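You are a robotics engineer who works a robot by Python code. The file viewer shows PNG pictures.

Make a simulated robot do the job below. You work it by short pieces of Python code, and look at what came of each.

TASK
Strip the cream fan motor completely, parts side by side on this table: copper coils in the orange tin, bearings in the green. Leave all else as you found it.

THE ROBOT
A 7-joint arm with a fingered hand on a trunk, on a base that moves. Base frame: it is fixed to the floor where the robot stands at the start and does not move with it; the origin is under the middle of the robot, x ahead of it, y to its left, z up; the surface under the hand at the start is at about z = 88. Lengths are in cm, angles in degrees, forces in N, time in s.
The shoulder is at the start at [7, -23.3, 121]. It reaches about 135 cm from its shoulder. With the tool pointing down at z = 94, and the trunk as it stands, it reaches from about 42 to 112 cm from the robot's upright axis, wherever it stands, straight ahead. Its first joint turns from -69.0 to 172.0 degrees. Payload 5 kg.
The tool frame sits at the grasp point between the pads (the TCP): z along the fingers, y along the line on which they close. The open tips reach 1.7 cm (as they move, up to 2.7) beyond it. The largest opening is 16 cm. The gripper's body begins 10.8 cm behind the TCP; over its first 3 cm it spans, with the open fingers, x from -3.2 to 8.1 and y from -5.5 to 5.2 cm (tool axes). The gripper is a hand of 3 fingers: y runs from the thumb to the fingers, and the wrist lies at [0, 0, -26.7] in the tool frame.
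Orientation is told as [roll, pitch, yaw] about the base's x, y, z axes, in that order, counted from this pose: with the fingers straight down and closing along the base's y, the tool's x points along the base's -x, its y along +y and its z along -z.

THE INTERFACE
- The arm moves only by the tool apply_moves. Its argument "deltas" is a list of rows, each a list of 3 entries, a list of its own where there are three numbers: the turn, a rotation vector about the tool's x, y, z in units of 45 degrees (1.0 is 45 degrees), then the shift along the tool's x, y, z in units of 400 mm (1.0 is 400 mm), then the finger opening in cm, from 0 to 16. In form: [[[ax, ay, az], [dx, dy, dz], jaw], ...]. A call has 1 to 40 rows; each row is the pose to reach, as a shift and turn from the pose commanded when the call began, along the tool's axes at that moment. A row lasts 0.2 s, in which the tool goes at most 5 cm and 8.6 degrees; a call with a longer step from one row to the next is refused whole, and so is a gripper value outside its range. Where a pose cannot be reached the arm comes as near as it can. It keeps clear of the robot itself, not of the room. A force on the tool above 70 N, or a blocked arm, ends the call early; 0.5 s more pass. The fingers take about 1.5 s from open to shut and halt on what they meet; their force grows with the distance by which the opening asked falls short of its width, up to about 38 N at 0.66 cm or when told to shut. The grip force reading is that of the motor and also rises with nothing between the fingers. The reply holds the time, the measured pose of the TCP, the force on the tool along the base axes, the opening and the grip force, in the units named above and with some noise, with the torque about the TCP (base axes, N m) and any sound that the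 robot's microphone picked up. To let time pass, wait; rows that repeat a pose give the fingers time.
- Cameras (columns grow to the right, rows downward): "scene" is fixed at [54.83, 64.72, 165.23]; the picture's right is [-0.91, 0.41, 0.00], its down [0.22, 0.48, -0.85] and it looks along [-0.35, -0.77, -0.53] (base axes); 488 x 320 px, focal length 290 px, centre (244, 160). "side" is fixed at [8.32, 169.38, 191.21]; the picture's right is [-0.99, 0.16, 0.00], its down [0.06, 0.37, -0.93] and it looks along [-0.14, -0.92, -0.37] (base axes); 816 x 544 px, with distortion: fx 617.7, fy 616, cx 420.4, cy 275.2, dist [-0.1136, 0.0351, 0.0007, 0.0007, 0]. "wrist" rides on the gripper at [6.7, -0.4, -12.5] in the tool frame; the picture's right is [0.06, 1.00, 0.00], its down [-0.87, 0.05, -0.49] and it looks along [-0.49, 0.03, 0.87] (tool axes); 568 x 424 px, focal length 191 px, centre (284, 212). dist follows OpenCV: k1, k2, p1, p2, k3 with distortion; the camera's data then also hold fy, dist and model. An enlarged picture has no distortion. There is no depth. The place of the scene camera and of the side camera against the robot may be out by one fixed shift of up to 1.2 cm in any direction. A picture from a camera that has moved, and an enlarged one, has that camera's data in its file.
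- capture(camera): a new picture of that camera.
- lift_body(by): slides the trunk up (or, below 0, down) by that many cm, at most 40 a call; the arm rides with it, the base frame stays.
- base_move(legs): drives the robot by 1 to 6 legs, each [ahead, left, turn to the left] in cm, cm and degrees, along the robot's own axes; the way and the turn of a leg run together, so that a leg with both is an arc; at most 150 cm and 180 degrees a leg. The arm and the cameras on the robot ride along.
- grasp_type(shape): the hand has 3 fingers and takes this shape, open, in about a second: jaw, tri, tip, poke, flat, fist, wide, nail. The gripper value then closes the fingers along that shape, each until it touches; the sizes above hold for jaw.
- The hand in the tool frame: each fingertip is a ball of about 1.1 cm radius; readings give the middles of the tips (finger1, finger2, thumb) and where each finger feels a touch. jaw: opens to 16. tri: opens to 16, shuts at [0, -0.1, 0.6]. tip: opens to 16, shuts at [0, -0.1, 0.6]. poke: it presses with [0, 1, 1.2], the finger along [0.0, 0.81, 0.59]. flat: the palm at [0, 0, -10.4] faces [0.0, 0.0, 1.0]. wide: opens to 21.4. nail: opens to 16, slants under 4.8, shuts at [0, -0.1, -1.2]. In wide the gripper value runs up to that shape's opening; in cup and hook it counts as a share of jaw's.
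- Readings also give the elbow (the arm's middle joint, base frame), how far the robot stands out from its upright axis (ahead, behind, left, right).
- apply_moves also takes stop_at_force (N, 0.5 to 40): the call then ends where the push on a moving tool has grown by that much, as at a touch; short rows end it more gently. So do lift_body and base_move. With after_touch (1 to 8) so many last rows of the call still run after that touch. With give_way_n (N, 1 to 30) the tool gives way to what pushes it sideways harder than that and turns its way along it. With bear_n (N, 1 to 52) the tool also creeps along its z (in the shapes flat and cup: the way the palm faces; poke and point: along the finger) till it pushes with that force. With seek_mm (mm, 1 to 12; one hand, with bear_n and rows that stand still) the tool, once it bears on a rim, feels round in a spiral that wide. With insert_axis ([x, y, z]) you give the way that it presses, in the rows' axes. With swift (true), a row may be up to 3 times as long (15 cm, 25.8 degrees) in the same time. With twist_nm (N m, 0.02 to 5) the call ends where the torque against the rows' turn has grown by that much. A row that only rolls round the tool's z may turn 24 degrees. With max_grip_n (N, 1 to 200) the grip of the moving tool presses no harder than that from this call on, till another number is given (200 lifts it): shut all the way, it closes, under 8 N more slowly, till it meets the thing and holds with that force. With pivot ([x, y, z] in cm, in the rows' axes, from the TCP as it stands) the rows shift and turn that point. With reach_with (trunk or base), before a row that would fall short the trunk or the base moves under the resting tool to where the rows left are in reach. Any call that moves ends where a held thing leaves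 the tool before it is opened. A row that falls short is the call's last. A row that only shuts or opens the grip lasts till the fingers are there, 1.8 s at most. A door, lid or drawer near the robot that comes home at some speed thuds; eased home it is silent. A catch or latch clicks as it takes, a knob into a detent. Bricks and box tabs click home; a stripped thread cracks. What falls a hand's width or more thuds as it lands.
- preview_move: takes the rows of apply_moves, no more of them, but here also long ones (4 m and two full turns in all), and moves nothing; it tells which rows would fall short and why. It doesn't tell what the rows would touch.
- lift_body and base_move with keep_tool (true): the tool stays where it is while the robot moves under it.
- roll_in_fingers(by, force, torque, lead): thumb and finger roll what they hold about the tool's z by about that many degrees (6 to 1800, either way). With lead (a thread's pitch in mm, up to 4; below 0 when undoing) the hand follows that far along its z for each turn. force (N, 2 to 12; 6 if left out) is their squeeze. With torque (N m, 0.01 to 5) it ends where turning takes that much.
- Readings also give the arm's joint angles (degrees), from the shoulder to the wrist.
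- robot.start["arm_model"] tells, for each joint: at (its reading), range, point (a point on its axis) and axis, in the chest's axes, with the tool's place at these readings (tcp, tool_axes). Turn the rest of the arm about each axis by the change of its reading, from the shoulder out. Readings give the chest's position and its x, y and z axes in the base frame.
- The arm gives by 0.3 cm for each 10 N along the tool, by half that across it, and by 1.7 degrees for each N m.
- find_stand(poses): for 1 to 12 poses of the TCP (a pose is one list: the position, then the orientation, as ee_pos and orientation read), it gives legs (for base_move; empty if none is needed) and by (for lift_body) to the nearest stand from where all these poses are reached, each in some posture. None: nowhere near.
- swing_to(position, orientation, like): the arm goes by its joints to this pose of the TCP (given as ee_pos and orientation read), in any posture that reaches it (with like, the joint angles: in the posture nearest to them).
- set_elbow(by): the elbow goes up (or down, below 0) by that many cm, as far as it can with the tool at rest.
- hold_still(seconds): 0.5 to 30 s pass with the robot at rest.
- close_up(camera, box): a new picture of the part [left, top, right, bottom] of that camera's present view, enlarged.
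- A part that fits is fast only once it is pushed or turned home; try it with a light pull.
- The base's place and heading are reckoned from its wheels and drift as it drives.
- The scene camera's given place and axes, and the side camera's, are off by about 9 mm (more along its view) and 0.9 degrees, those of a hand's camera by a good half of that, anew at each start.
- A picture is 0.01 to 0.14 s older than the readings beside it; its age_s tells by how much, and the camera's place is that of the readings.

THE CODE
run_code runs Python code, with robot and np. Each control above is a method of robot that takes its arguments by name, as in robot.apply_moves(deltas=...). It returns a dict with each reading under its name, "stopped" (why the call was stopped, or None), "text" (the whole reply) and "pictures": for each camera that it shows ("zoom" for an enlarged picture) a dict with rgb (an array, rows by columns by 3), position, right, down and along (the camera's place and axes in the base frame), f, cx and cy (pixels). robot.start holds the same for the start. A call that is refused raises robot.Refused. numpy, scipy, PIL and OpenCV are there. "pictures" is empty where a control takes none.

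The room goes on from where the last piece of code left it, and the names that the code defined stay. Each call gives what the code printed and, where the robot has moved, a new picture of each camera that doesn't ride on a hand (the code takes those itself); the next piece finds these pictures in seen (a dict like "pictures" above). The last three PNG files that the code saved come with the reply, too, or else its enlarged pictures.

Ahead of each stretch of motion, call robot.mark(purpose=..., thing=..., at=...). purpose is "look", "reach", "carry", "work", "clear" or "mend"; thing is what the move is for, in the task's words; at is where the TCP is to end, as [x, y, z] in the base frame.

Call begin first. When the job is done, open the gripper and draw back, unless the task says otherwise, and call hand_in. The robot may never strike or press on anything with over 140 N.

Request:
begin()

```text
The code runs in /workdir/runs/start0.
clock: 0.0
ee_pos: [65.35, -23.42, 114.97]
orientation: [0.1, -0.1, 0.0]
contact_force: [0.2, 0.4, 0.6]
torque: [-0.04, 0.01, 0.01]
finger_gap: 15.98
grasp_force: 0.1
shape: jaw
fingertips: [[1.5, 9.06, 0.64], [-1.55, 9.01, 0.68], [0.02, -9.19, 0.53]]
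joint angles: [135.8, 41.4, -114.2, 115.0, -83.7, 33.1, 68.1]
elbow: [39.02, -57.87, 151.75]
trunk travel left (down, up): [-60.0, 34.0]
robot x, y, heading: [0.07, 0.25, 0.1]
stands out: [71.7, 28.0, 28.0, 67.8]
chest position: [0.41, -0.53, 120.94]
chest axes: [[1.0, 0.0, -0.0038], [0.0, 1.0, 0.004], [0.0038, -0.004, 1.0]]
at 0 s; pictures: scene, side
```

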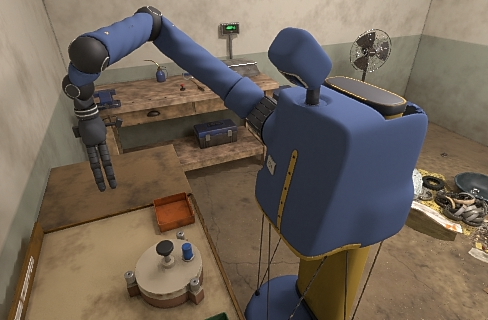

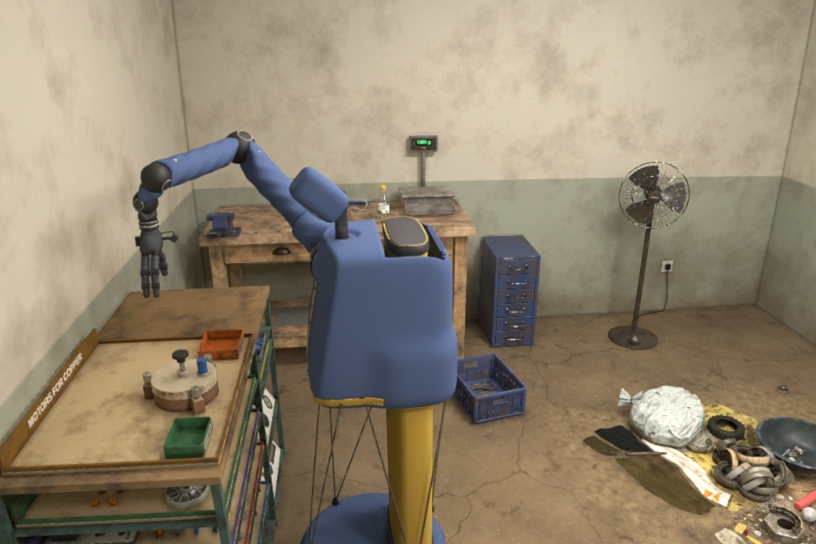

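```python
from PIL import Image
import json
def save(p,name,scale=1):
    im=Image.fromarray(np.asarray(p['rgb']).astype(np.uint8))
    if scale!=1: im=im.resize((int(im.width*scale),int(im.height*scale)),Image.LANCZOS)
    im.save(name)
print({k:v for k,v in robot.start.items() if k not in('pictures','text')})
for k,p in robot.start['pictures'].items(): print(k,{a:b for a,b in p.items() if a!='rgb'})
a=robot.close_up(camera='scene',box=[110,220,220,320]); print(a['text']); za=a['pictures']['zoom']; save(za,'a.png')
b=robot.close_up(camera='side',box=[125,335,235,425]); zb=b['pictures']['zoom']; save(zb,'b.png')
c=robot.capture(camera='wrist'); w0=c['pictures']['wrist']; save(w0,'c.png',2)
print({a:b for a,b in w0.items() if a!='rgb'})
print({a:b for a,b in za.items() if a!='rgb'}, za['rgb'].shape)
```

```text
{'stopped': None, 'clock': 0.0, 'ee_pos': [65.35, -23.42, 114.97], 'orientation': [0.1, -0.1, 0.0], 'contact_force': [0.2, 0.4, 0.6], 'torque': [-0.04, 0.01, 0.01], 'finger_gap': 15.98, 'grasp_force': 0.1, 'shape': 'jaw', 'fingertips': [[1.5, 9.06, 0.64], [-1.55, 9.01, 0.68], [0.02, -9.19, 0.53]], 'joint angles': [135.8, 41.4, -114.2, 115.0, -83.7, 33.1, 68.1], 'elbow': [39.02, -57.87, 151.75], 'trunk travel left (down, up)': [-60.0, 34.0], 'robot x, y, heading': [0.07, 0.25, 0.1], 'stands out': [71.7, 28.0, 28.0, 67.8], 'chest position': [0.41, -0.53, 120.94], 'chest axes': [[1.0, 0.0, -0.0038], [0.0, 1.0, 0.004], [0.0038, -0.004, 1.0]], 'arm_model': {'at': [135.81, 41.43, -114.15, 114.97, -83.7, 33.13, 68.12], 'range': [[-66.0, 170.0], [-23.0, 147.0], [-147.0, 147.0], [2.0, 144.0], [-84.0, 84.0], [-115.0, 115.0], [-172.0, 172.0]], 'point': [[6.54, -14.04, 0.14], [6.54, -22.83, 0.17], [15.31, -33.94, 9.31], [38.46, -57.29, 31.19], [59.5, -20.31, 29.24], [64.33, -22.29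, 21.4], [64.36, -22.32, 15.9]], 'axis': [[0.0, -1.0, 0.004], [0.7197, -0.0028, -0.6942], [0.5205, -0.6595, 0.5423], [-0.4688, 0.3101, 0.8271], [0.7732, -0.3087, 0.554], [0.3732, 0.9278, -0.0037], [0.0068, -0.0068, -1.0]], 'slides': [False, False, False, False, False, False, False], 'tcp': [64.51, -22.47, -5.28], 'tool_axes': [[-1.0, 0.0004, -0.0068], [0.0005, 1.0, -0.0068], [0.0068, -0.0068, -1.0]]}}
scene {'position': array([ 54.83,  64.72, 165.23]), 'right': array([-0.9098,  0.4149,  0.    ]), 'down': array([ 0.2199,  0.4821, -0.8481]), 'along': array([-0.3519, -0.7716, -0.5299]), 'f': 290.0, 'cx': 244.0, 'cy': 160.0, 'age_s': 0.026}
wrist {'position': array([ 58.83, -23.78, 127.22]), 'right': array([-0.0625,  0.9981,  0.0021]), 'down': array([0.8691, 0.0534, 0.4917]), 'along': array([ 0.4907,  0.0326, -0.8708]), 'f': 190.9, 'cx': 284.0, 'cy': 212.0, 'age_s': 0.055}
side {'position': array([  8.32, 169.38, 191.21]), 'right': array([-0.9878,  0.1558,  0.    ]), 'down': array([ 0.0582,  0.369 , -0.9276]), 'along': array([-0.1445, -0.9163, -0.3735]), 'f': 617.7, 'cx': 420.4, 'cy': 275.2, 'fy': 616.0, 'dist': array([-0.1136,  0.0351,  0.0007,  0.0007,  0.    ]), 'model': 'radial', 'age_s': 0.051}
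3.20 times; it has an f, cx and cy of its own
{'position': array([ 58.83, -23.78, 127.22]), 'right': array([-0.0625,  0.9981,  0.0021]), 'down': array([0.8691, 0.0534, 0.4917]), 'along': array([ 0.4907,  0.0326, -0.8708]), 'f': 190.9, 'cx': 284.0, 'cy': 212.0, 'age_s': 0.055}
{'position': array([ 54.83,  64.72, 165.23]), 'right': array([-0.9098,  0.4149,  0.    ]), 'down': array([ 0.2199,  0.4821, -0.8481]), 'along': array([-0.3519, -0.7716, -0.5299]), 'f': 927.9, 'cx': 496.8, 'cy': -192.0, 'age_s': 0.026} (320, 488, 3)
at 0 s; pictures: a.png, b.png, c.png
```

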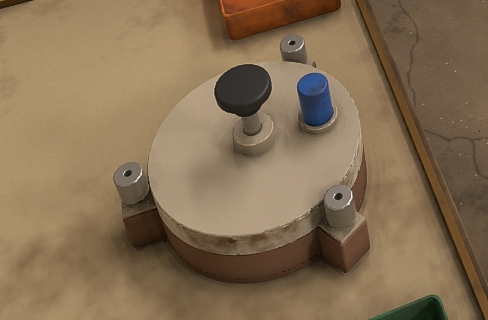

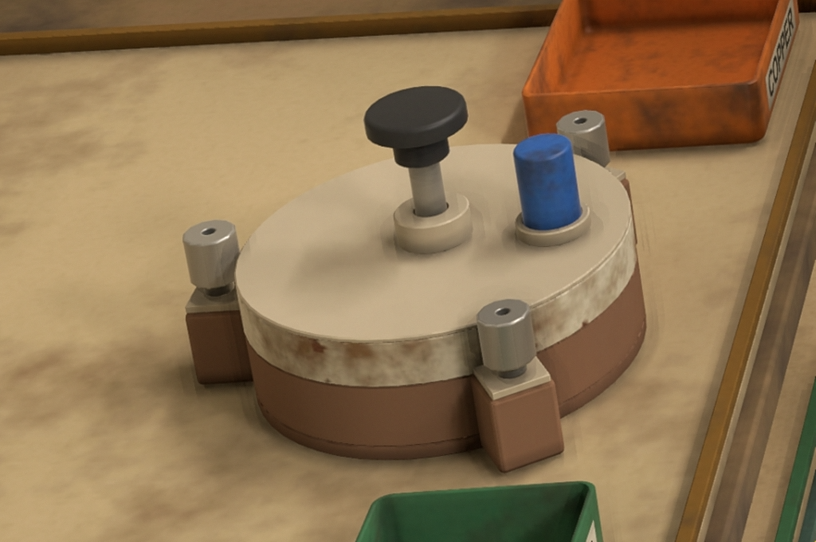

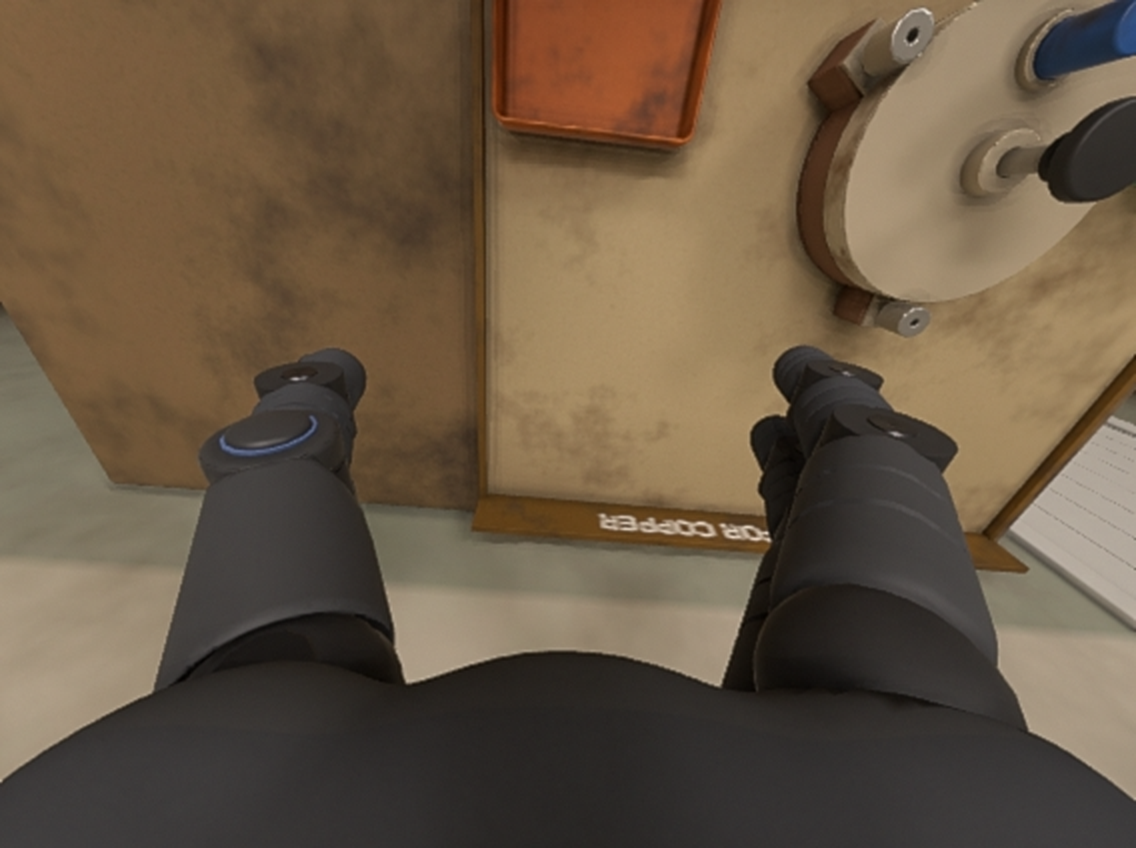

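```python
a=robot.close_up(camera='side',box=[0,270,300,500]); zs=a['pictures']['zoom']; save(zs,'a.png',1.5)
b=robot.close_up(camera='scene',box=[0,140,270,320]); zc=b['pictures']['zoom']; save(zc,'b.png',2)
c=robot.close_up(camera='wrist',box=[390,0,568,180]); zw=c['pictures']['zoom']; save(zw,'c.png',2)
for z in (zs,zc,zw,zb): print({a:b for a,b in z.items() if a!='rgb'}, z['rgb'].shape)
```

```text
{'position': array([  8.32, 169.38, 191.21]), 'right': array([-0.9878,  0.1558,  0.    ]), 'down': array([ 0.0582,  0.369 , -0.9276]), 'along': array([-0.1445, -0.9163, -0.3735]), 'f': 1363.5, 'cx': 1006.2, 'cy': 12.5, 'age_s': 0.051} (542, 816, 3)
{'position': array([ 54.83,  64.72, 165.23]), 'right': array([-0.9098,  0.4149,  0.    ]), 'down': array([ 0.2199,  0.4821, -0.8481]), 'along': array([-0.3519, -0.7716, -0.5299]), 'f': 515.5, 'cx': 433.8, 'cy': 35.6, 'age_s': 0.026} (320, 488, 3)
{'position': array([ 58.83, -23.78, 127.22]), 'right': array([-0.0625,  0.9981,  0.0021]), 'down': array([0.8691, 0.0534, 0.4917]), 'along': array([ 0.4907,  0.0326, -0.8708]), 'f': 449.7, 'cx': -101.0, 'cy': 499.4, 'age_s': 0.055} (424, 568, 3)
{'position': array([  8.32, 169.38, 191.21]), 'right': array([-0.9878,  0.1558,  0.    ]), 'down': array([ 0.0582,  0.369 , -0.9276]), 'along': array([-0.1445, -0.9163, -0.3735]), 'f': 3546.4, 'cx': 1822.7, 'cy': -348.3, 'age_s': 0.051} (542, 816, 3)
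at 0 s; pictures: a.png, b.png, c.png
```

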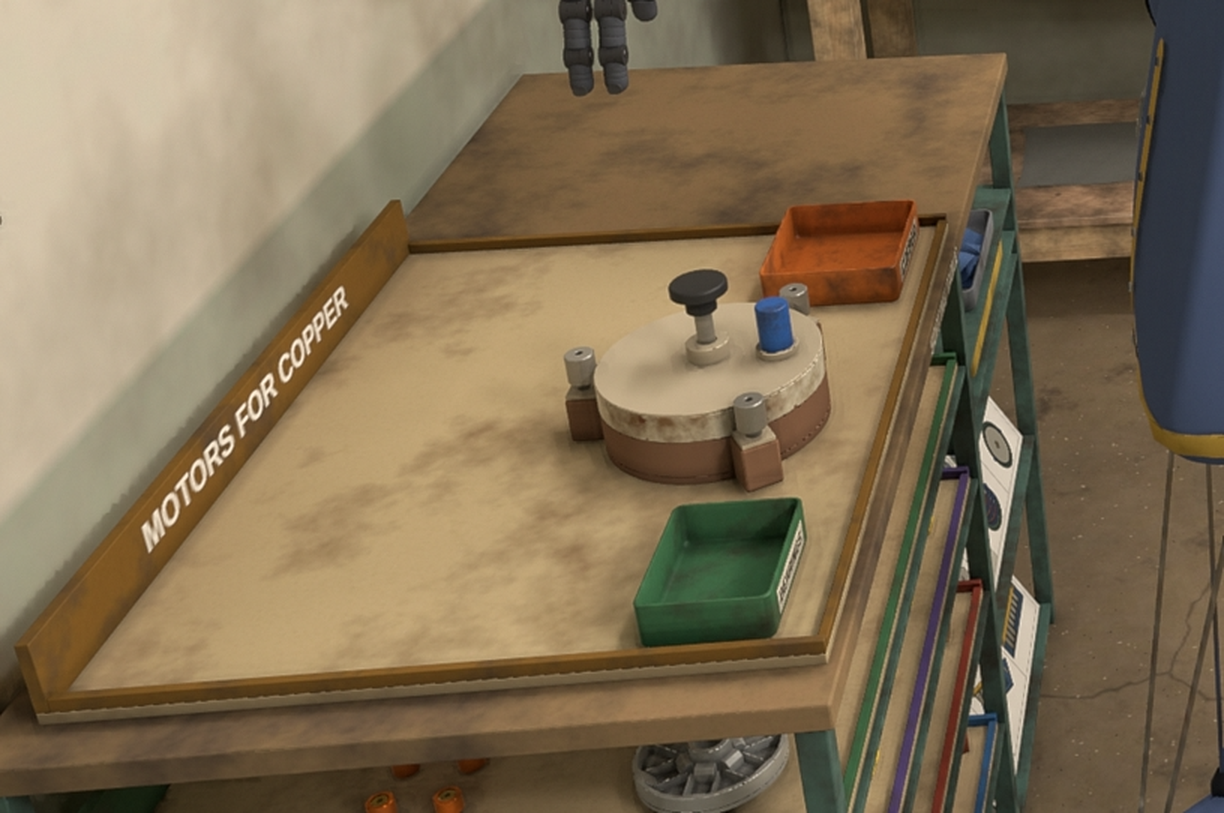

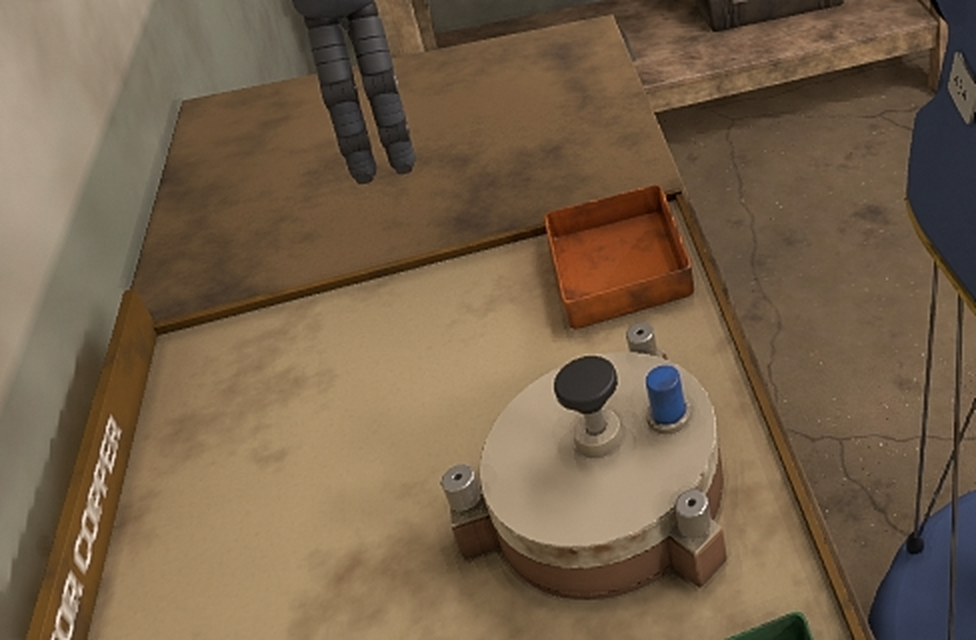

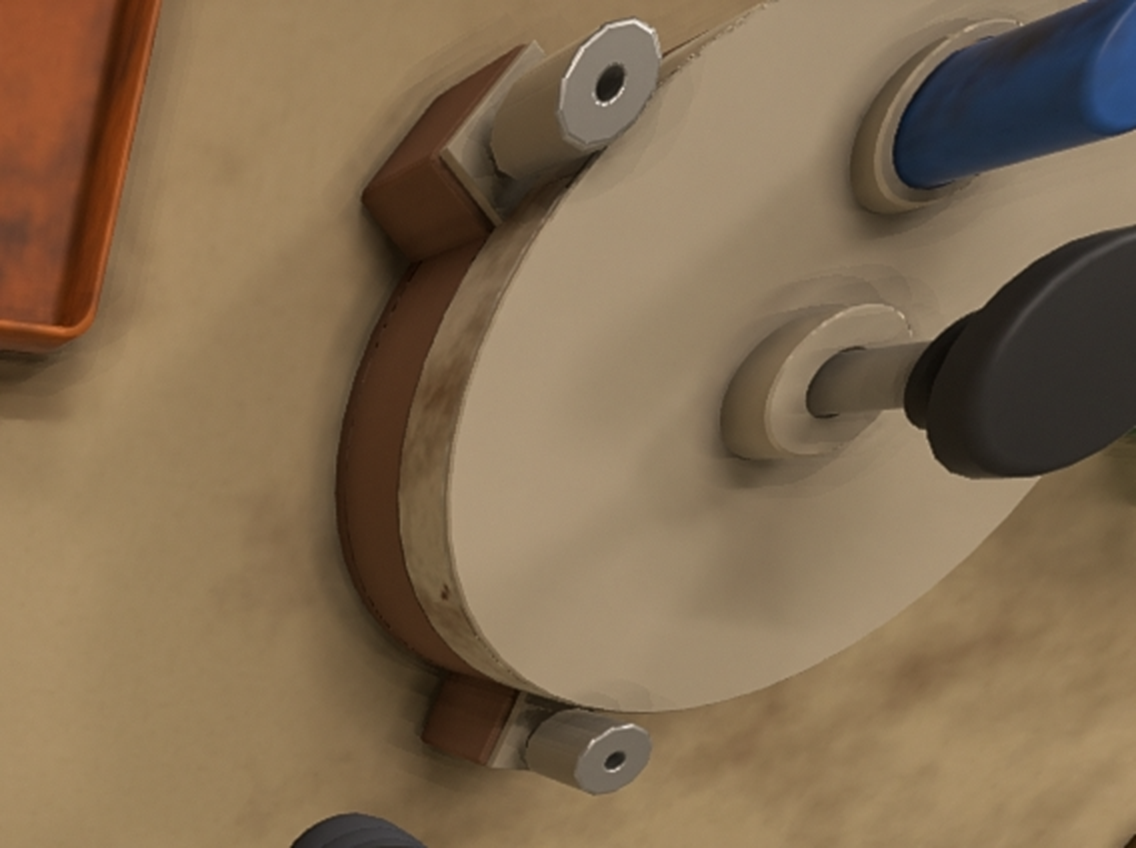

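```python
def ray(p,u,v):
    fy=p.get('fy',p['f'])
    x=(u-p['cx'])/p['f']; y=(v-p['cy'])/fy
    if 'dist' in p:
        import cv2
        K=np.array([[p['f'],0,p['cx']],[0,fy,p['cy']],[0,0,1.]])
        x,y=cv2.undistortPoints(np.array([[[u,v]]],float),K,np.array(p['dist'],float))[0,0]
    d=np.array(p['along'])+x*np.array(p['right'])+y*np.array(p['down'])
    return np.array(p['position'],float),d/np.linalg.norm(d)
def tri(*obs):
    A=np.zeros((3,3));b=np.zeros(3);rs=[ray(*o) for o in obs]
    for o,d in rs:
        M=np.eye(3)-np.outer(d,d);A+=M;b+=M@o
    X=np.linalg.solve(A,b)
    return X.round(2),[round(float(np.linalg.norm(np.cross(X-o,d))),2) for o,d in rs]
def onz(p,u,v,z):
    o,d=ray(p,u,v); return (o+d*(z-o[2])/d[2]).round(2)
def proj(p,X):
    d=np.array(X,float)-np.array(p['position']); z=d@p['along']
    return np.array([p['cx']+p['f']*(d@p['right'])/z,p['cy']+p.get('fy',p['f'])*(d@p['down'])/z]).round(1)
print('A',tri((zb,208,231),(za,128,173)),tri((zb,208,231),(za,128,173),(zw,307.5,380.5)),tri((za,128,173),(zw,307.5,380.5)),tri((zb,208,231),(zw,307.5,380.5)))
print('B',tri((zb,502,311),(za,338,196)))
print('C',tri((zb,580,120),(za,292,43)),tri((zb,580,120),(za,292,43),(zw,305,41.5)),tri((za,292,43),(zw,305,41.5)),tri((zb,580,120),(zw,305,41.5)))
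print('knob',tri((zb,415,108),(za,243,85)))
print('cap',tri((zb,543,146),(za,313,83)))
print('boss',tri((zb,431,209),(za,253,130),(zw,420,191)))
print('lugB bottom',tri((zb,503,471),(za,347,273)))
print('tray corner',tri((zs,410/1.5,253/1.5),(zc,157/2,335/2),(w0,489/2,495/2)))
for z in (88,89,90):
    print(z,onz(zs,410/1.5,253/1.5,z),onz(zc,157/2,335/2,z),onz(w0,489/2,495/2,z))
```

```text
A (array([ 62.33,   9.17, 100.69]), [0.39, 0.39]) (array([63.97,  4.57, 97.  ]), [0.87, 1.7, 1.1]) (array([63.83,  4.8 , 96.23]), [1.31, 1.31]) (array([64.74,  3.73, 97.43]), [0.18, 0.18])
B (array([47.34, 17.56, 99.87]), [0.26, 0.26])
C (array([ 46.61,   0.27, 100.35]), [0.12, 0.12]) (array([47.51, -3.95, 97.01]), [0.89, 1.57, 1.32]) (array([47.23, -3.7 , 96.02]), [1.28, 1.28]) (array([48.44, -4.75, 97.39]), [0.58, 0.58])
knob (array([ 52.12,   9.22, 106.48]), [0.12, 0.12])
cap (array([ 46.55,   8.85, 103.69]), [0.14, 0.14])
boss (array([53.23,  5.17, 97.49]), [0.89, 1.58, 1.23])
lugB bottom (array([47.89, 19.35, 92.26]), [0.37, 0.37])
tray corner (array([ 89.8 , -31.06,  90.11]), [1.06, 1.65, 0.69])
88 [ 92.89 -36.67  88.  ] [ 89.1  -31.88  88.  ] [ 92.29 -32.03  88.  ]
89 [ 92.07 -34.68  89.  ] [ 88.66 -30.63  89.  ] [ 91.44 -31.82  89.  ]
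90 [ 91.25 -32.68  90.  ] [ 88.21 -29.38  90.  ] [ 90.58 -31.61  90.  ]
at 0 s; pictures: none, as the robot has not moved
```

```python
a=robot.close_up(camera='side',box=[80,450,216,540]); z1=a['pictures']['zoom']; save(z1,'a.png',1.3)
b=robot.close_up(camera='side',box=[85,220,221,310]); z2=b['pictures']['zoom']; save(z2,'b.png',1.3)
c=robot.close_up(camera='scene',box=[60,145,142,198]); z3=c['pictures']['zoom']; save(z3,'c.png',2)
print(c['ee_pos'] if 'ee_pos' in c else c.keys())
```

```text
dict_keys(['stopped', 'text', '5.95 times; it has an f, cx and cy of its own', 'pictures'])
at 0 s; pictures: a.png, b.png, c.png
```

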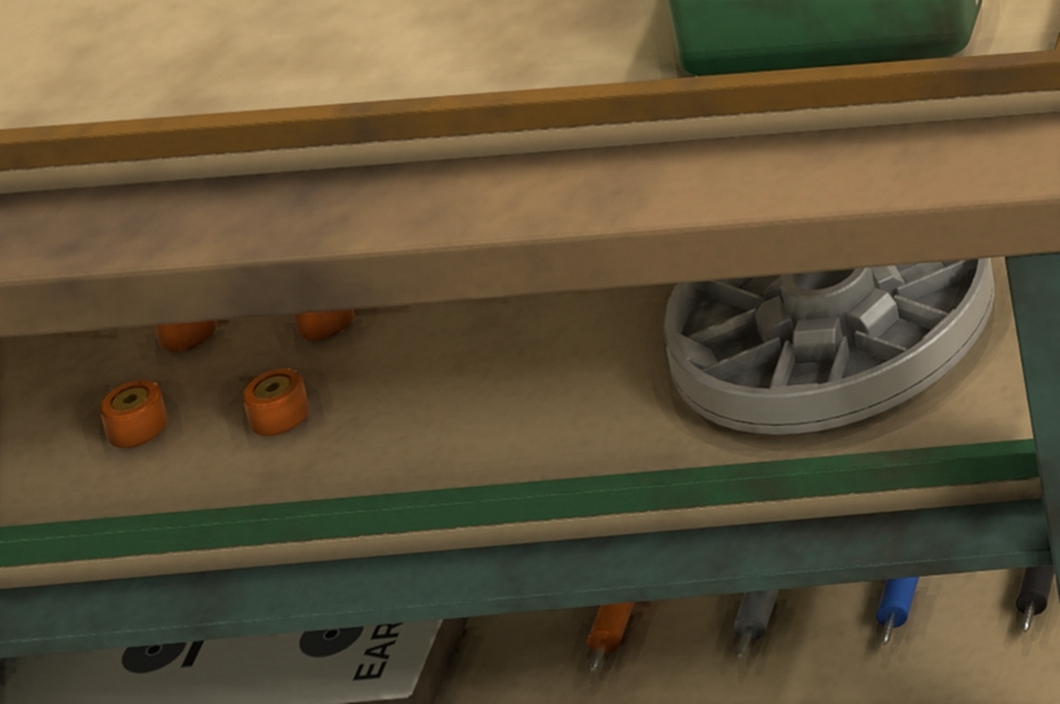

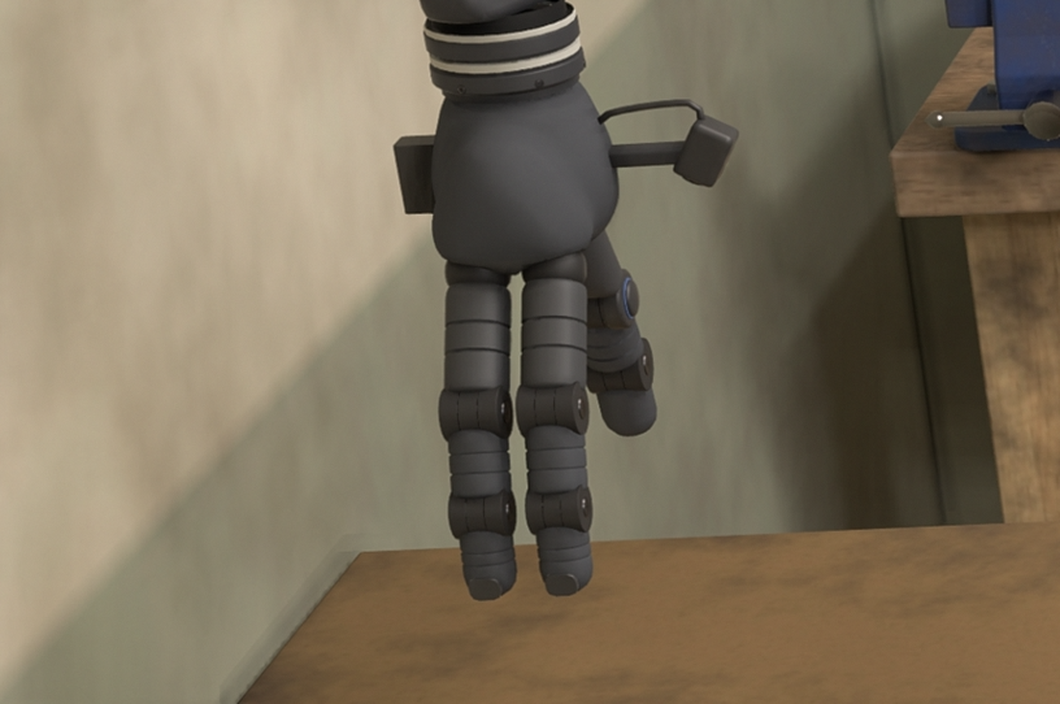

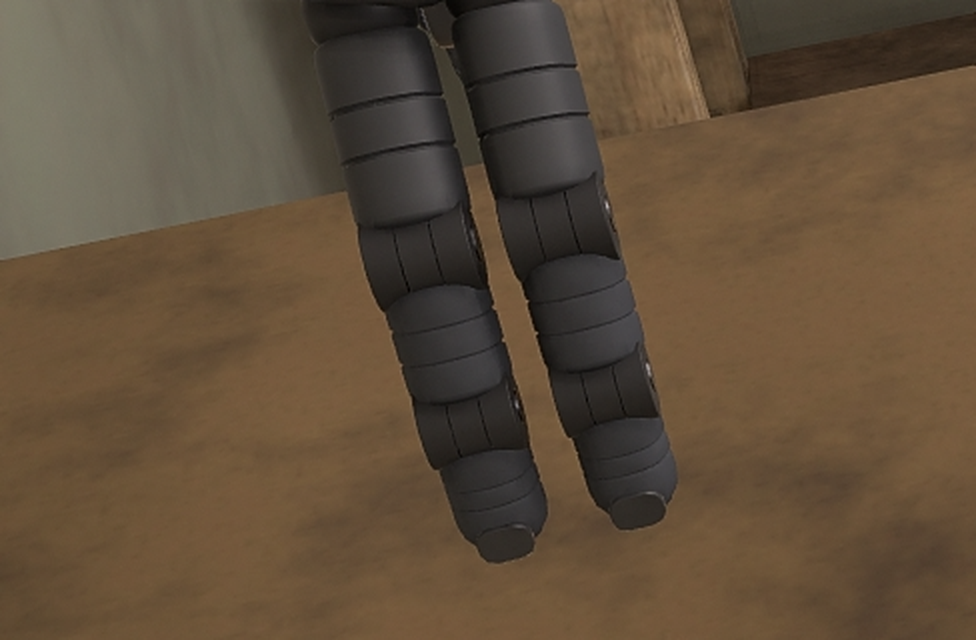

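```python
from scipy.spatial.transform import Rotation as Rot
from scipy.optimize import least_squares
R0=np.diag([-1.,1.,-1.])
def Rof(o): return Rot.from_euler('xyz',o,degrees=True).as_matrix()@R0
def oof(R): return Rot.from_matrix(R@R0.T).as_euler('xyz',degrees=True)
st=robot.start
Rs=Rof(st['orientation']); Ps=np.array(st['ee_pos'])
tips=[Ps+Rs@np.array(t) for t in st['fingertips']]
def kind(p):
    pos=np.array(p['position'])
    if np.linalg.norm(pos-[54.83,64.72,165.23])<0.1: return 'scene'
    if np.linalg.norm(pos-[8.32,169.38,191.21])<0.1: return 'side'
    return 'wrist'
CAL={k:np.zeros(6) for k in('scene','side','wrist')}
def cor(p,cal=None):
    if p.get('cor'): return p
    c=(cal or CAL)[kind(p)]
    M=np.array([p['right'],p['down'],p['along']],float).T
    M2=M@Rot.from_rotvec(np.radians(c[3:])).as_matrix()
    q=dict(p); q['position']=np.array(p['position'])+M@c[:3]; q['right'],q['down'],q['along']=M2.T; q['cor']=True
    return q
def projf(p,X):
    d=np.array(X,float)-np.array(p['position']); z=d@p['along']
    return np.array([p['cx']+p['f']*(d@p['right'])/z,p['cy']+p.get('fy',p['f'])*(d@p['down'])/z])
OBS=[] # name,pic,u,v,sigma px
def ob(n,p,u,v,s=1.,sg=1.0): OBS.append((n,p,u/s,v/s,sg))
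KNOWN={'f1':tips[0],'f2':tips[1],'th':tips[2]}
ob('f2',z2,489,574,1.3,3);ob('f1',z2,566,569,1.3,3);ob('th',z2,629,409,1.3,3)
ob('f2',z3,501,507,2,3);ob('f1',z3,632,476,2,3)
ob('th',w0,333,378,2,1.5);ob('f1',w0,803,374,2,1.5);ob('f2',w0,776,440,2,2)
ob('A',zb,208,231);ob('A',za,128,173);ob('A',zw,615,761,2)
ob('B',zb,502,311);ob('B',za,338,196)
ob('C',zb,580,120);ob('C',za,292,43);ob('C',zw,610,83,2)
ob('knob',zb,415,108,1,2);ob('knob',za,243,85,1,2)
ob('cap',zb,543,146,1,2);ob('cap',za,313,83,1,2)
ob('boss',zb,431,209,1,2);ob('boss',za,253,130,1,2);ob('boss',zw,840,382,2,2)
ob('lugB',zb,503,471,1,2);ob('lugB',za,347,273,1,2)
ob('tc',zs,410,253,1.5,1.5);ob('tc',zc,157,335,2,1.5);ob('tc',w0,489,495,2,1.5)
ob('tab1',zs,522,75,1.5,1.5);ob('tab1',zc,182,100,2,1.5);ob('tab1',w0,110,484,2,1.5);ob('tab1',z2,359,552,1.3,2)
ob('tab2',zs,1005,54,1.5,1.5);ob('tab2',zc,613,15,2,1.5)
ob('sign',zs,400,200,1.5,1.5);ob('sign',zc,134,290,2,1.5);ob('sign',w0,474,528,2,2)
def bundle(extra=None,verbose=True):
    global PTS
    names=sorted({o[0] for o in OBS if o[0] not in KNOWN})
    X0=[tri(*[(cor(o[1]),o[2],o[3]) for o in OBS if o[0]==n])[0] for n in names]
    ks=['scene','side','wrist']
    sig={'scene':[.8,.8,1.2,.6,.6,.6],'side':[.8,.8,1.2,.6,.6,.6],'wrist':[.3,.3,.45,.35,.35,.35]}
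    def un(x):
        cal={k:x[6*i:6*i+6] for i,k in enumerate(ks)}
        P=dict(KNOWN);P.update({n:x[18+3*i:21+3*i] for i,n in enumerate(names)})
        return cal,P
    def res(x):
        cal,P=un(x); r=[]; cache={}
        for n,p,u,v,sg in OBS:
            if id(p) not in cache: cache[id(p)]=cor(p,cal)
            r+=list((projf(cache[id(p)],P[n])-[u,v])/sg)
        for k in ks: r+=list(cal[k]/sig[k])
        if extra: r+=extra(P)
        return np.array(r)
    s=least_squares(res,np.concatenate([CAL[k] for k in ks]+X0),loss='soft_l1',f_scale=2)
    cal,P=un(s.x); CAL.update(cal); PTS=P
    r=res(s.x)
    if verbose:
        for k in ks: print(k,cal[k].round(2))
        for n in names: print(n,P[n].round(2),[tuple(r[2*i:2*i+2].round(1).tolist()) for i,o in enumerate(OBS) if o[0]==n])
        for n in KNOWN: print(n,[tuple(r[2*i:2*i+2].round(1).tolist()) for i,o in enumerate(OBS) if o[0]==n])
bundle(lambda P:[(P['A'][2]-P['B'][2])/.1,(P['A'][2]-P['C'][2])/.1,(P['tab1'][2]-P['tab2'][2])/.1,(P['tc'][2]-P['lugB'][2])/.2])
```

```text
scene [-0.77 -0.43 -0.75 -0.33 -0.86  0.51]
side [-0.27  0.28 -0.24 -0.1  -0.13 -0.21]
wrist [-0.07  0.53 -0.8   0.01  0.05 -0.34]
A [65.08  4.91 97.01] [(0.2, 0.1), (-0.5, 0.2), (-0.0, -0.2)]
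B [49.13 14.69 97.  ] [(0.0, -0.1), (-0.0, 0.2)]
C [48.54 -3.99 97.  ] [(-0.1, -0.0), (0.2, -0.1), (0.0, -0.0)]
boss [54.23  5.29 97.52] [(-0.2, 0.2), (0.2, -0.5), (0.0, 0.0)]
cap [ 48.37   5.26 100.67] [(0.0, -0.0), (-0.0, 0.0)]
knob [ 54.18   5.3  103.35] [(-0.1, 0.1), (0.2, -0.3)]
lugB [49.75 16.66 89.22] [(0.0, 0.0), (-0.0, 0.0)]
sign [ 92.24 -32.64  94.94] [(-0.3, 0.1), (0.1, -0.3), (0.1, -0.3)]
tab1 [ 95.48 -83.25  87.37] [(0.2, -0.4), (-0.2, 0.2), (0.0, 0.3), (0.1, 0.2)]
tab2 [ 35.74 -81.14  87.37] [(0.1, -0.2), (-0.1, 0.4)]
tc [ 92.11 -31.94  89.21] [(-0.2, -0.1), (0.1, 0.0), (0.0, -0.2)]
f1 [(-0.2, -0.0), (0.1, -0.1), (0.3, 0.0)]
f2 [(0.0, -0.1), (0.1, 0.1), (-0.1, 0.1)]
th [(0.2, 0.2), (-0.4, 0.8)]
at 0 s; pictures: none, as the robot has not moved
```

```python
from PIL import ImageDraw
def circ(c,r,z,n=72): 
    t=np.linspace(0,2*np.pi,n+1); return np.c_[c[0]+r*np.cos(t),c[1]+r*np.sin(t),np.full(n+1,z)]
def overlay(p,curves,name,scale=2,crop=None):
    q=cor(p); im=Image.fromarray(np.asarray(p['rgb']).astype(np.uint8)); im=im.resize((int(im.width*scale),int(im.height*scale)),Image.LANCZOS)
    d=ImageDraw.Draw(im)
    for cv in curves:
        cv=np.atleast_2d(cv)
        pts=[tuple(projf(q,X)*scale) for X in cv]
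        if len(pts)==1:
            x,y=pts[0]; d.line([x-6,y,x+6,y],fill=(255,0,255)); d.line([x,y-6,x,y+6],fill=(255,0,255))
        else: d.line(pts,fill=(0,255,0),width=1)
    if crop: im=im.crop([int(c*scale) for c in crop])
    im.save(name)
M=np.array([54.23,5.25])
cs=[circ(M,9.3,96.0),circ(M,9.3,93.6),circ(M,9.3,89.2),circ(M,1.85,97.5),circ(M,1.85,96),circ(M,2.4,103.3),circ(M,2.4,102.3),circ(M,1.3,100.4),circ(PTS['cap'],1.45,100.6),circ(PTS['cap'],1.8,96.7)]
for n in 'ABC': cs+=[circ(PTS[n],1.25,97),circ(PTS[n],1.25,94.4)]
overlay(zb,cs,'a.png',1.6); overlay(za,cs,'b.png',2.5); overlay(zw,cs,'c.png',2)
cz=cor(zs);cc=cor(zc)
print('orange rim',tri((cz,762/1.5,275/1.5),(cc,566/2,303/2)),tri((cz,790/1.5,207/1.5),(cc,545/2,215/2)),tri((cz,915/1.5,201/1.5),(cc,662/2,186/2)),tri((cz,899/1.5,267/1.5),(cc,692/2,268/2)))
print('green',[onz(cz,u/1.5,v/1.5,93.0) for u,v in [(675,506),(801,499),(779,594),(635,604)]],tri((cz,801/1.5,499/1.5),(cc,806/2,614/2)))
print('tray',[onz(cz,u/1.5,v/1.5,89.2) for u,v in [(410,253),(934,226),(815,645),(70,692)]])
```

```text
orange rim (array([ 53.83, -15.31,  92.62]), [0.03, 0.03]) (array([ 53.53, -29.75,  92.7 ]), [0.01, 0.01]) (array([ 40.68, -28.73,  93.02]), [0.07, 0.07]) (array([ 40.96, -15.35,  92.31]), [0.17, 0.17])
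green [array([53.66, 23.54, 93.  ]), array([43.83, 24.06, 93.  ]), array([43.47, 36.31, 93.  ]), array([53.89, 35.93, 93.  ])] (array([43.74, 24.23, 93.15]), [0.05, 0.05])
tray [array([ 92.07, -31.93,  89.2 ]), array([ 39.31, -30.07,  89.2 ]), array([41.08, 37.83, 89.2 ]), array([93.97, 35.12, 89.2 ])]
at 0 s; pictures: a.png, b.png, c.png
```

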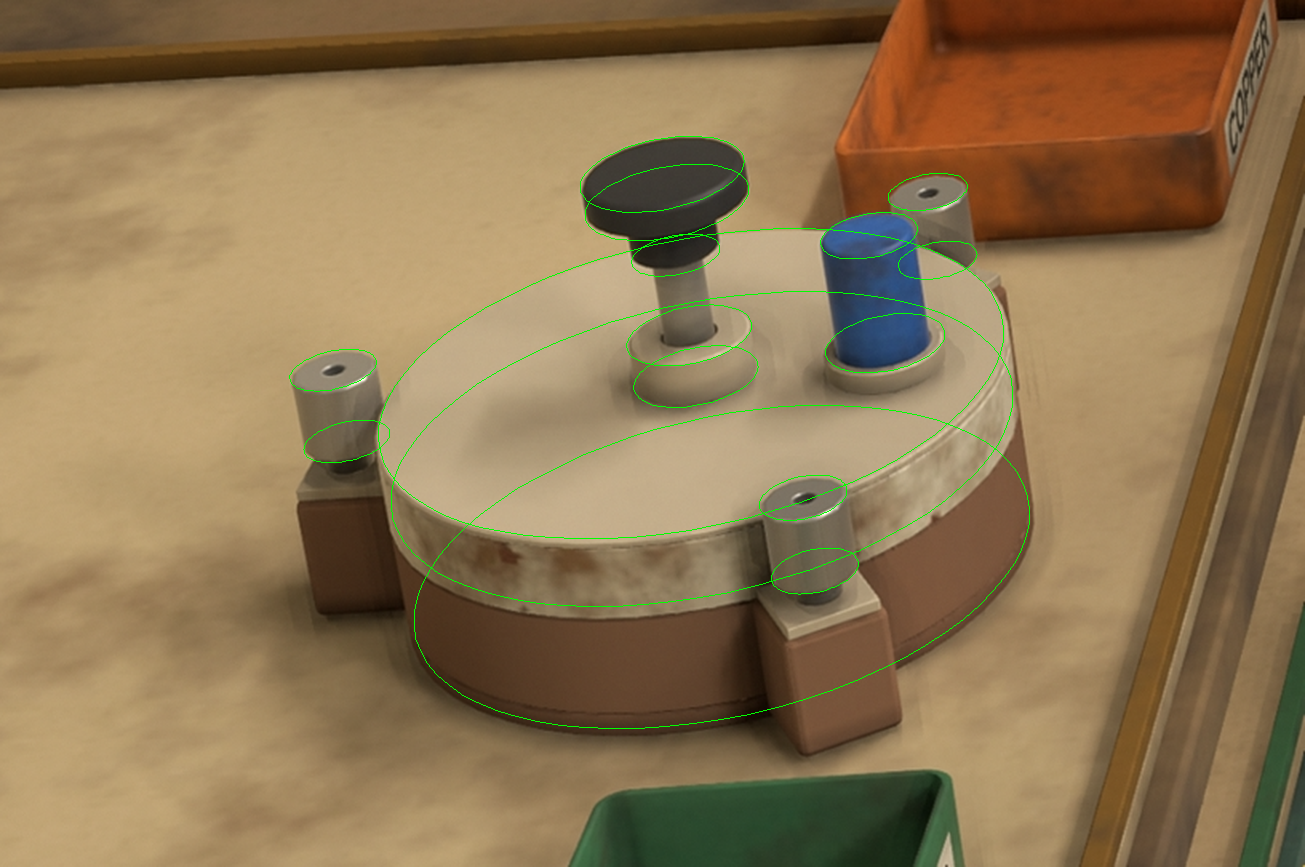

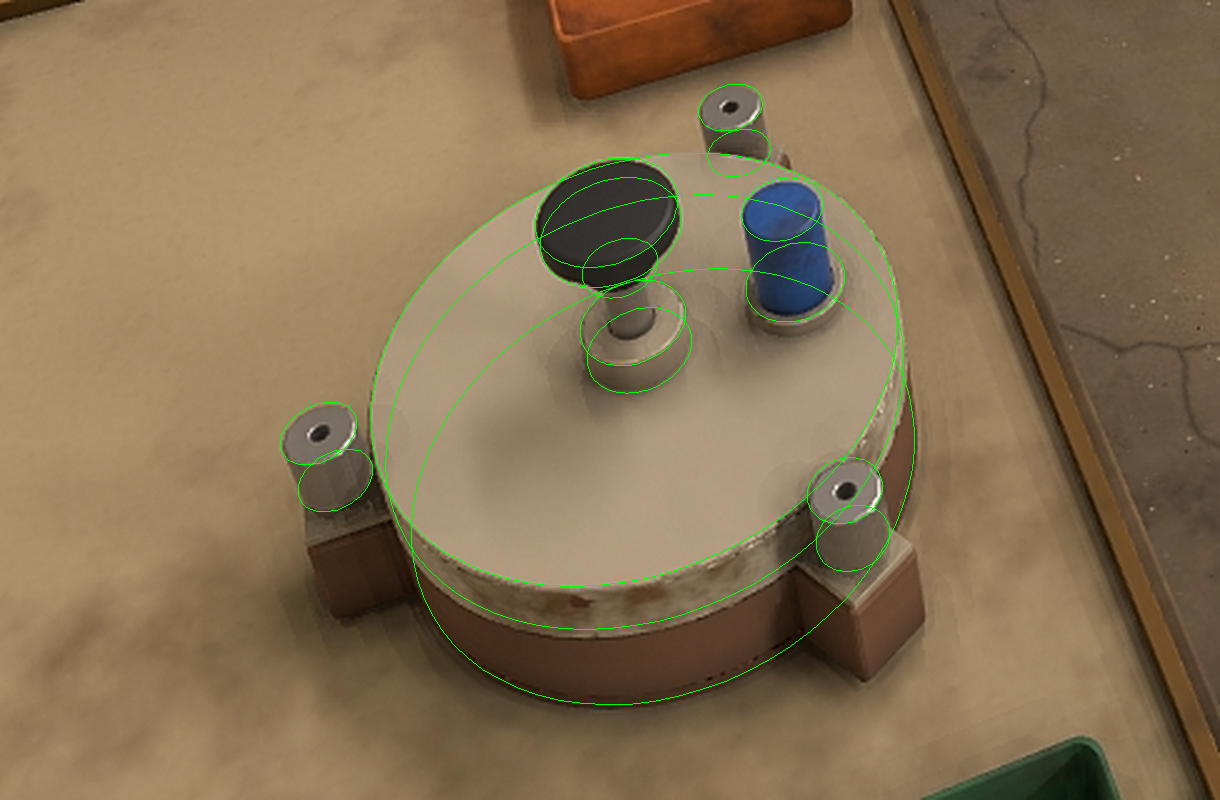

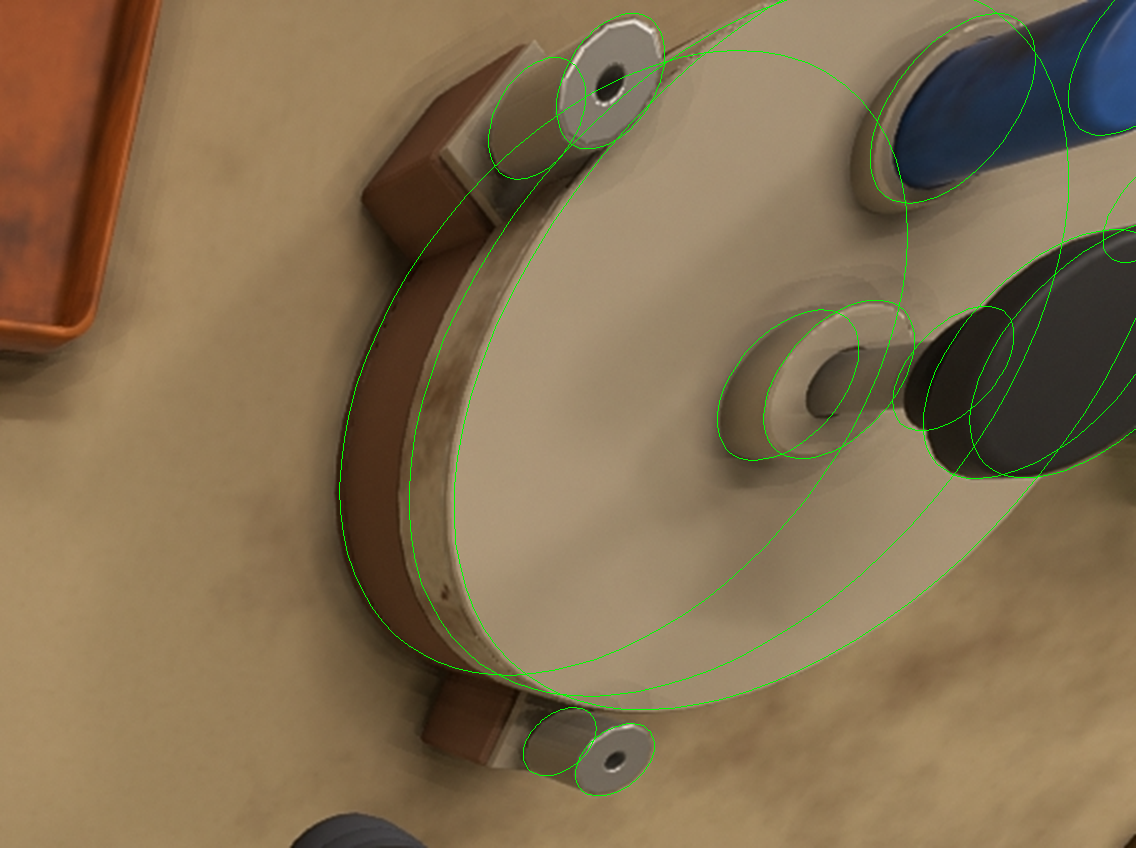

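```python
S={'P':np.array(st['ee_pos'],float),'o':np.array([0.,0.,0.]),'jaw':16.,'last':st}
S['o']=np.array(st['orientation'],float)
def brief(r):
    ks=['stopped','clock','ee_pos','orientation','contact_force','torque','finger_gap','grasp_force','fingertips','joint angles']
    skip=set(ks)|{'text','pictures','elbow','trunk travel left (down, up)','robot x, y, heading','stands out','chest position','chest axes','shape'}
    print(' | '.join(f"{k}: {r[k]}" for k in ks if k in r), {k:v for k,v in r.items() if k not in skip})
def sync(r):
    S['P']=np.array(r['ee_pos'],float); S['o']=np.array(r['orientation'],float); S['last']=r
def mkrows(states):
    Rc=Rof(S['o']); rows=[]
    for s in states:
        rv=Rot.from_matrix(Rc.T@Rof(s[3:6])).as_rotvec(degrees=True)/45
        rows.append([rv.tolist(),(Rc.T@(s[:3]-S['P'])/40).tolist(),float(np.clip(s[6],0,21.4))])
    return rows
def plan(wps,v=4.0,w=7.5,rad=4.0,ease=True):
    # wps: dicts p,o,j,v ; smooth corners, ease in/out
    cur=np.r_[S['P'],S['o'],S['jaw']]; Q=[cur]; V=[]
    for q in wps:
        n=Q[-1].copy()
        if 'p' in q: n[:3]=q['p']
        if 'z' in q: n[2]=q['z']
        if 'o' in q: n[3:6]=q['o']
        if 'yaw' in q: n[3:6]=[0,0,q['yaw']]
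        if 'j' in q: n[6]=q['j']
        Q.append(n); V.append(q.get('v',v))
    D=[];SP=[]
    prev=Q[0]
    for i in range(1,len(Q)):
        if i<len(Q)-1:
            l1=np.linalg.norm(Q[i][:3]-Q[i-1][:3]);l2=np.linalg.norm(Q[i+1][:3]-Q[i][:3]); rr=wps[i-1].get('r',rad)
            a=Q[i]+(Q[i-1]-Q[i])*min(.5,rr/max(l1,1e-6)); b=Q[i]+(Q[i+1]-Q[i])*min(.5,rr/max(l2,1e-6))
            for t in np.linspace(0,1,60,endpoint=False): D.append(prev+(a-prev)*t);SP.append(V[i-1])
            for t in np.linspace(0,1,30,endpoint=False): D.append((1-t)**2*a+2*t*(1-t)*Q[i]+t*t*b);SP.append(V[i-1]*(1-t)+V[i]*t)
            prev=b
        else:
            for t in np.linspace(0,1,61): D.append(prev+(Q[i]-prev)*t);SP.append(V[i-1])
    D=np.array(D);SP=np.array(SP)
    dl=np.linalg.norm(np.diff(D[:,:3],axis=0),axis=1); Rr=Rot.from_euler('xyz',D[:,3:6],degrees=True); da=np.degrees((Rr[1:]*Rr[:-1].inv()).magnitude())
    sp=SP[1:].copy()
    if ease:
        s=np.cumsum(dl)-dl/2; L=dl.sum()
        sp=np.minimum(sp,np.sqrt(2*1.2*np.minimum(s,L-s)+0.1))
    dt=np.maximum.reduce([dl/sp,da/w,np.abs(np.diff(D[:,6]))/2.2])+1e-9
    T=np.r_[0,np.cumsum(dt)]; n=max(1,int(np.ceil(T[-1])))
    ts=np.linspace(0,T[-1],n+1)[1:]
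    return np.array([np.interp(ts,T,D[:,k]) for k in range(7)]).T
def run(states,quiet=False,**kw):
    states=np.array(states,float)
    for i in range(0,len(states),40):
        ch=states[i:i+40]
        r=robot.apply_moves(deltas=mkrows(ch),**kw)
        S['last']=r; S['jaw']=float(ch[-1][6])
        if r['stopped'] or 'bear_n' in kw or 'give_way_n' in kw:
            sync(r)
            if r['stopped']: break
        else:
            S['P']=ch[-1][:3].copy(); S['o']=ch[-1][3:6].copy()
    if not quiet: brief(r)
    return r
def go(wps,v=4.0,w=7.5,rad=4.0,ease=True,hold=0,**kw):
    s=plan(wps,v,w,rad,ease)
    if hold: s=np.vstack([s]+[s[-1:]]*hold)
    return run(s,**kw)
def grip(j,n=1,**kw): return run([np.r_[S['P'],S['o'],j]]*n,**kw)
def prev(wps,**k):
    s=plan(wps,**k); 
    if len(s)>40: s=s[np.linspace(0,len(s)-1,40).astype(int)]
    r=robot.preview_move(deltas=mkrows(s)); print(len(s),r['text'])
def wcap(name=None,scale=2):
    p=robot.capture(camera='wrist')['pictures']['wrist']
    if name: save(p,name,scale)
    return p
def zoom_at(cam,X,half,name=None,scale=1.5,base=None):
    p=base or robot.capture(camera=cam)['pictures'][cam]
    q=cor(p); u,v=projf(q,X)
    if 'dist' in p:
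        x=(u-p['cx'])/p['f'];y=(v-p['cy'])/p['fy'];r2=x*x+y*y;k=1+p['dist'][0]*r2+p['dist'][1]*r2*r2
        u=p['cx']+p['f']*x*k; v=p['cy']+p['fy']*y*k
    H,W=p['rgb'].shape[:2]; hh=half*H/W
    u=np.clip(u,half,W-half); v=np.clip(v,hh,H-hh)
    z=robot.close_up(camera=cam,box=[int(round(u-half)),int(round(v-hh)),int(round(u+half)),int(round(v+hh))])['pictures']['zoom']
    if name: save(z,name,scale)
    return z
prev([dict(p=[48.37,5.26,109],yaw=0,j=7),dict(z=99.3)])
prev([dict(p=[49.13,14.69,109],yaw=-61.6,j=7),dict(z=96.8)])
prev([dict(p=[48.54,-4,109],yaw=58.4,j=7),dict(z=96.8)])
prev([dict(p=[80,20,109],yaw=0,j=7),dict(z=92)])
prev([dict(p=[48,30,109],yaw=0,j=7),dict(z=92)])
prev([dict(p=[47,-22,109],yaw=0,j=7),dict(z=92)])
```

```text
14 every row is in reach
fingertips at the last pose, as now bent (base frame): [[46.8, 14.4, 98.7], [49.8, 14.4, 98.7], [48.3, -3.8, 98.9]]
16 would fall short: row 12, 13, 14, 15, 16 (row 12: joint 5, 7 at its end (1 is at the shoulder); short by 1.2 cm and 1.0 degrees; the last pose is in reach with the trunk moved by -5.0 cm; with reach_with the robot looks for a place from which the rows are in reach)
fingertips at the last pose, as now bent (base frame): [[56.2, 20.4, 96.2], [57.7, 17.8, 96.2], [40.9, 10.4, 96.4]]
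13 every row is in reach
fingertips at the last pose, as now bent (base frame): [[40.0, -0.4, 96.2], [41.6, 2.1, 96.2], [56.3, -8.7, 96.4]]
19 every row is in reach
fingertips at the last pose, as now bent (base frame): [[78.4, 29.1, 91.3], [81.4, 29.1, 91.3], [79.9, 10.9, 91.5]]
21 every row is in reach
fingertips at the last pose, as now bent (base frame): [[46.4, 39.1, 91.3], [49.4, 39.1, 91.3], [47.9, 20.9, 91.6]]
12 would fall short: row 9, 10, 11 (row 9: joint 3, 4 at its end (1 is at the shoulder); short by 3.0 cm and 1.0 degrees; the last pose is in reach with the trunk moved by 5.0 cm; with reach_with the robot looks for a place from which the rows are in reach)
fingertips at the last pose, as now bent (base frame): [[45.4, -12.9, 91.4], [48.4, -12.9, 91.4], [46.9, -31.1, 91.6]]
at 0 s; pictures: scene, side
```

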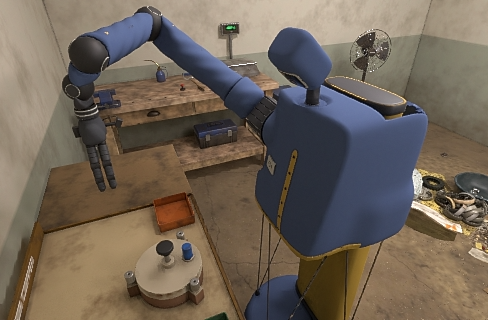

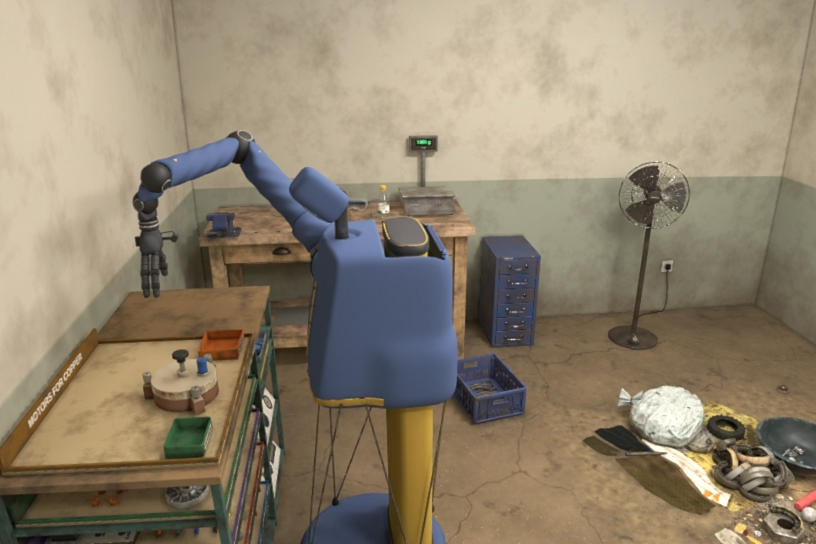

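```python
robot.mark(purpose='reach',thing='blue capacitor of the cream fan motor',at=[48.37,5.26,99.3])
r=go([dict(p=[48.37,5.26,111],yaw=0,j=7),dict(z=106)],rad=6)
w1=wcap()
overlay(w1,cs,'a.png',2.4)
zw1=zoom_at('wrist',[52,5.26,99],100,base=w1)
overlay(zw1,cs,'b.png',2)
```

```text
stopped: None | clock: 3.8 | ee_pos: [48.26, 5.52, 106.01] | orientation: [0.1, 0.0, 0.0] | contact_force: [-0.1, -0.2, 0.1] | torque: [-0.03, -0.03, 0.0] | finger_gap: 6.98 | grasp_force: 0.0 | fingertips: [[1.45, 4.67, 0.7], [-1.49, 4.57, 0.67], [-0.03, -4.66, 0.44]] | joint angles: [131.8, 16.3, -104.3, 130.2, -61.6, 29.0, 116.3] {"joints allow a turn about the tool's z of": [50.0, -290.0]}
at 4 s; pictures: scene, side, a.png, b.png
```

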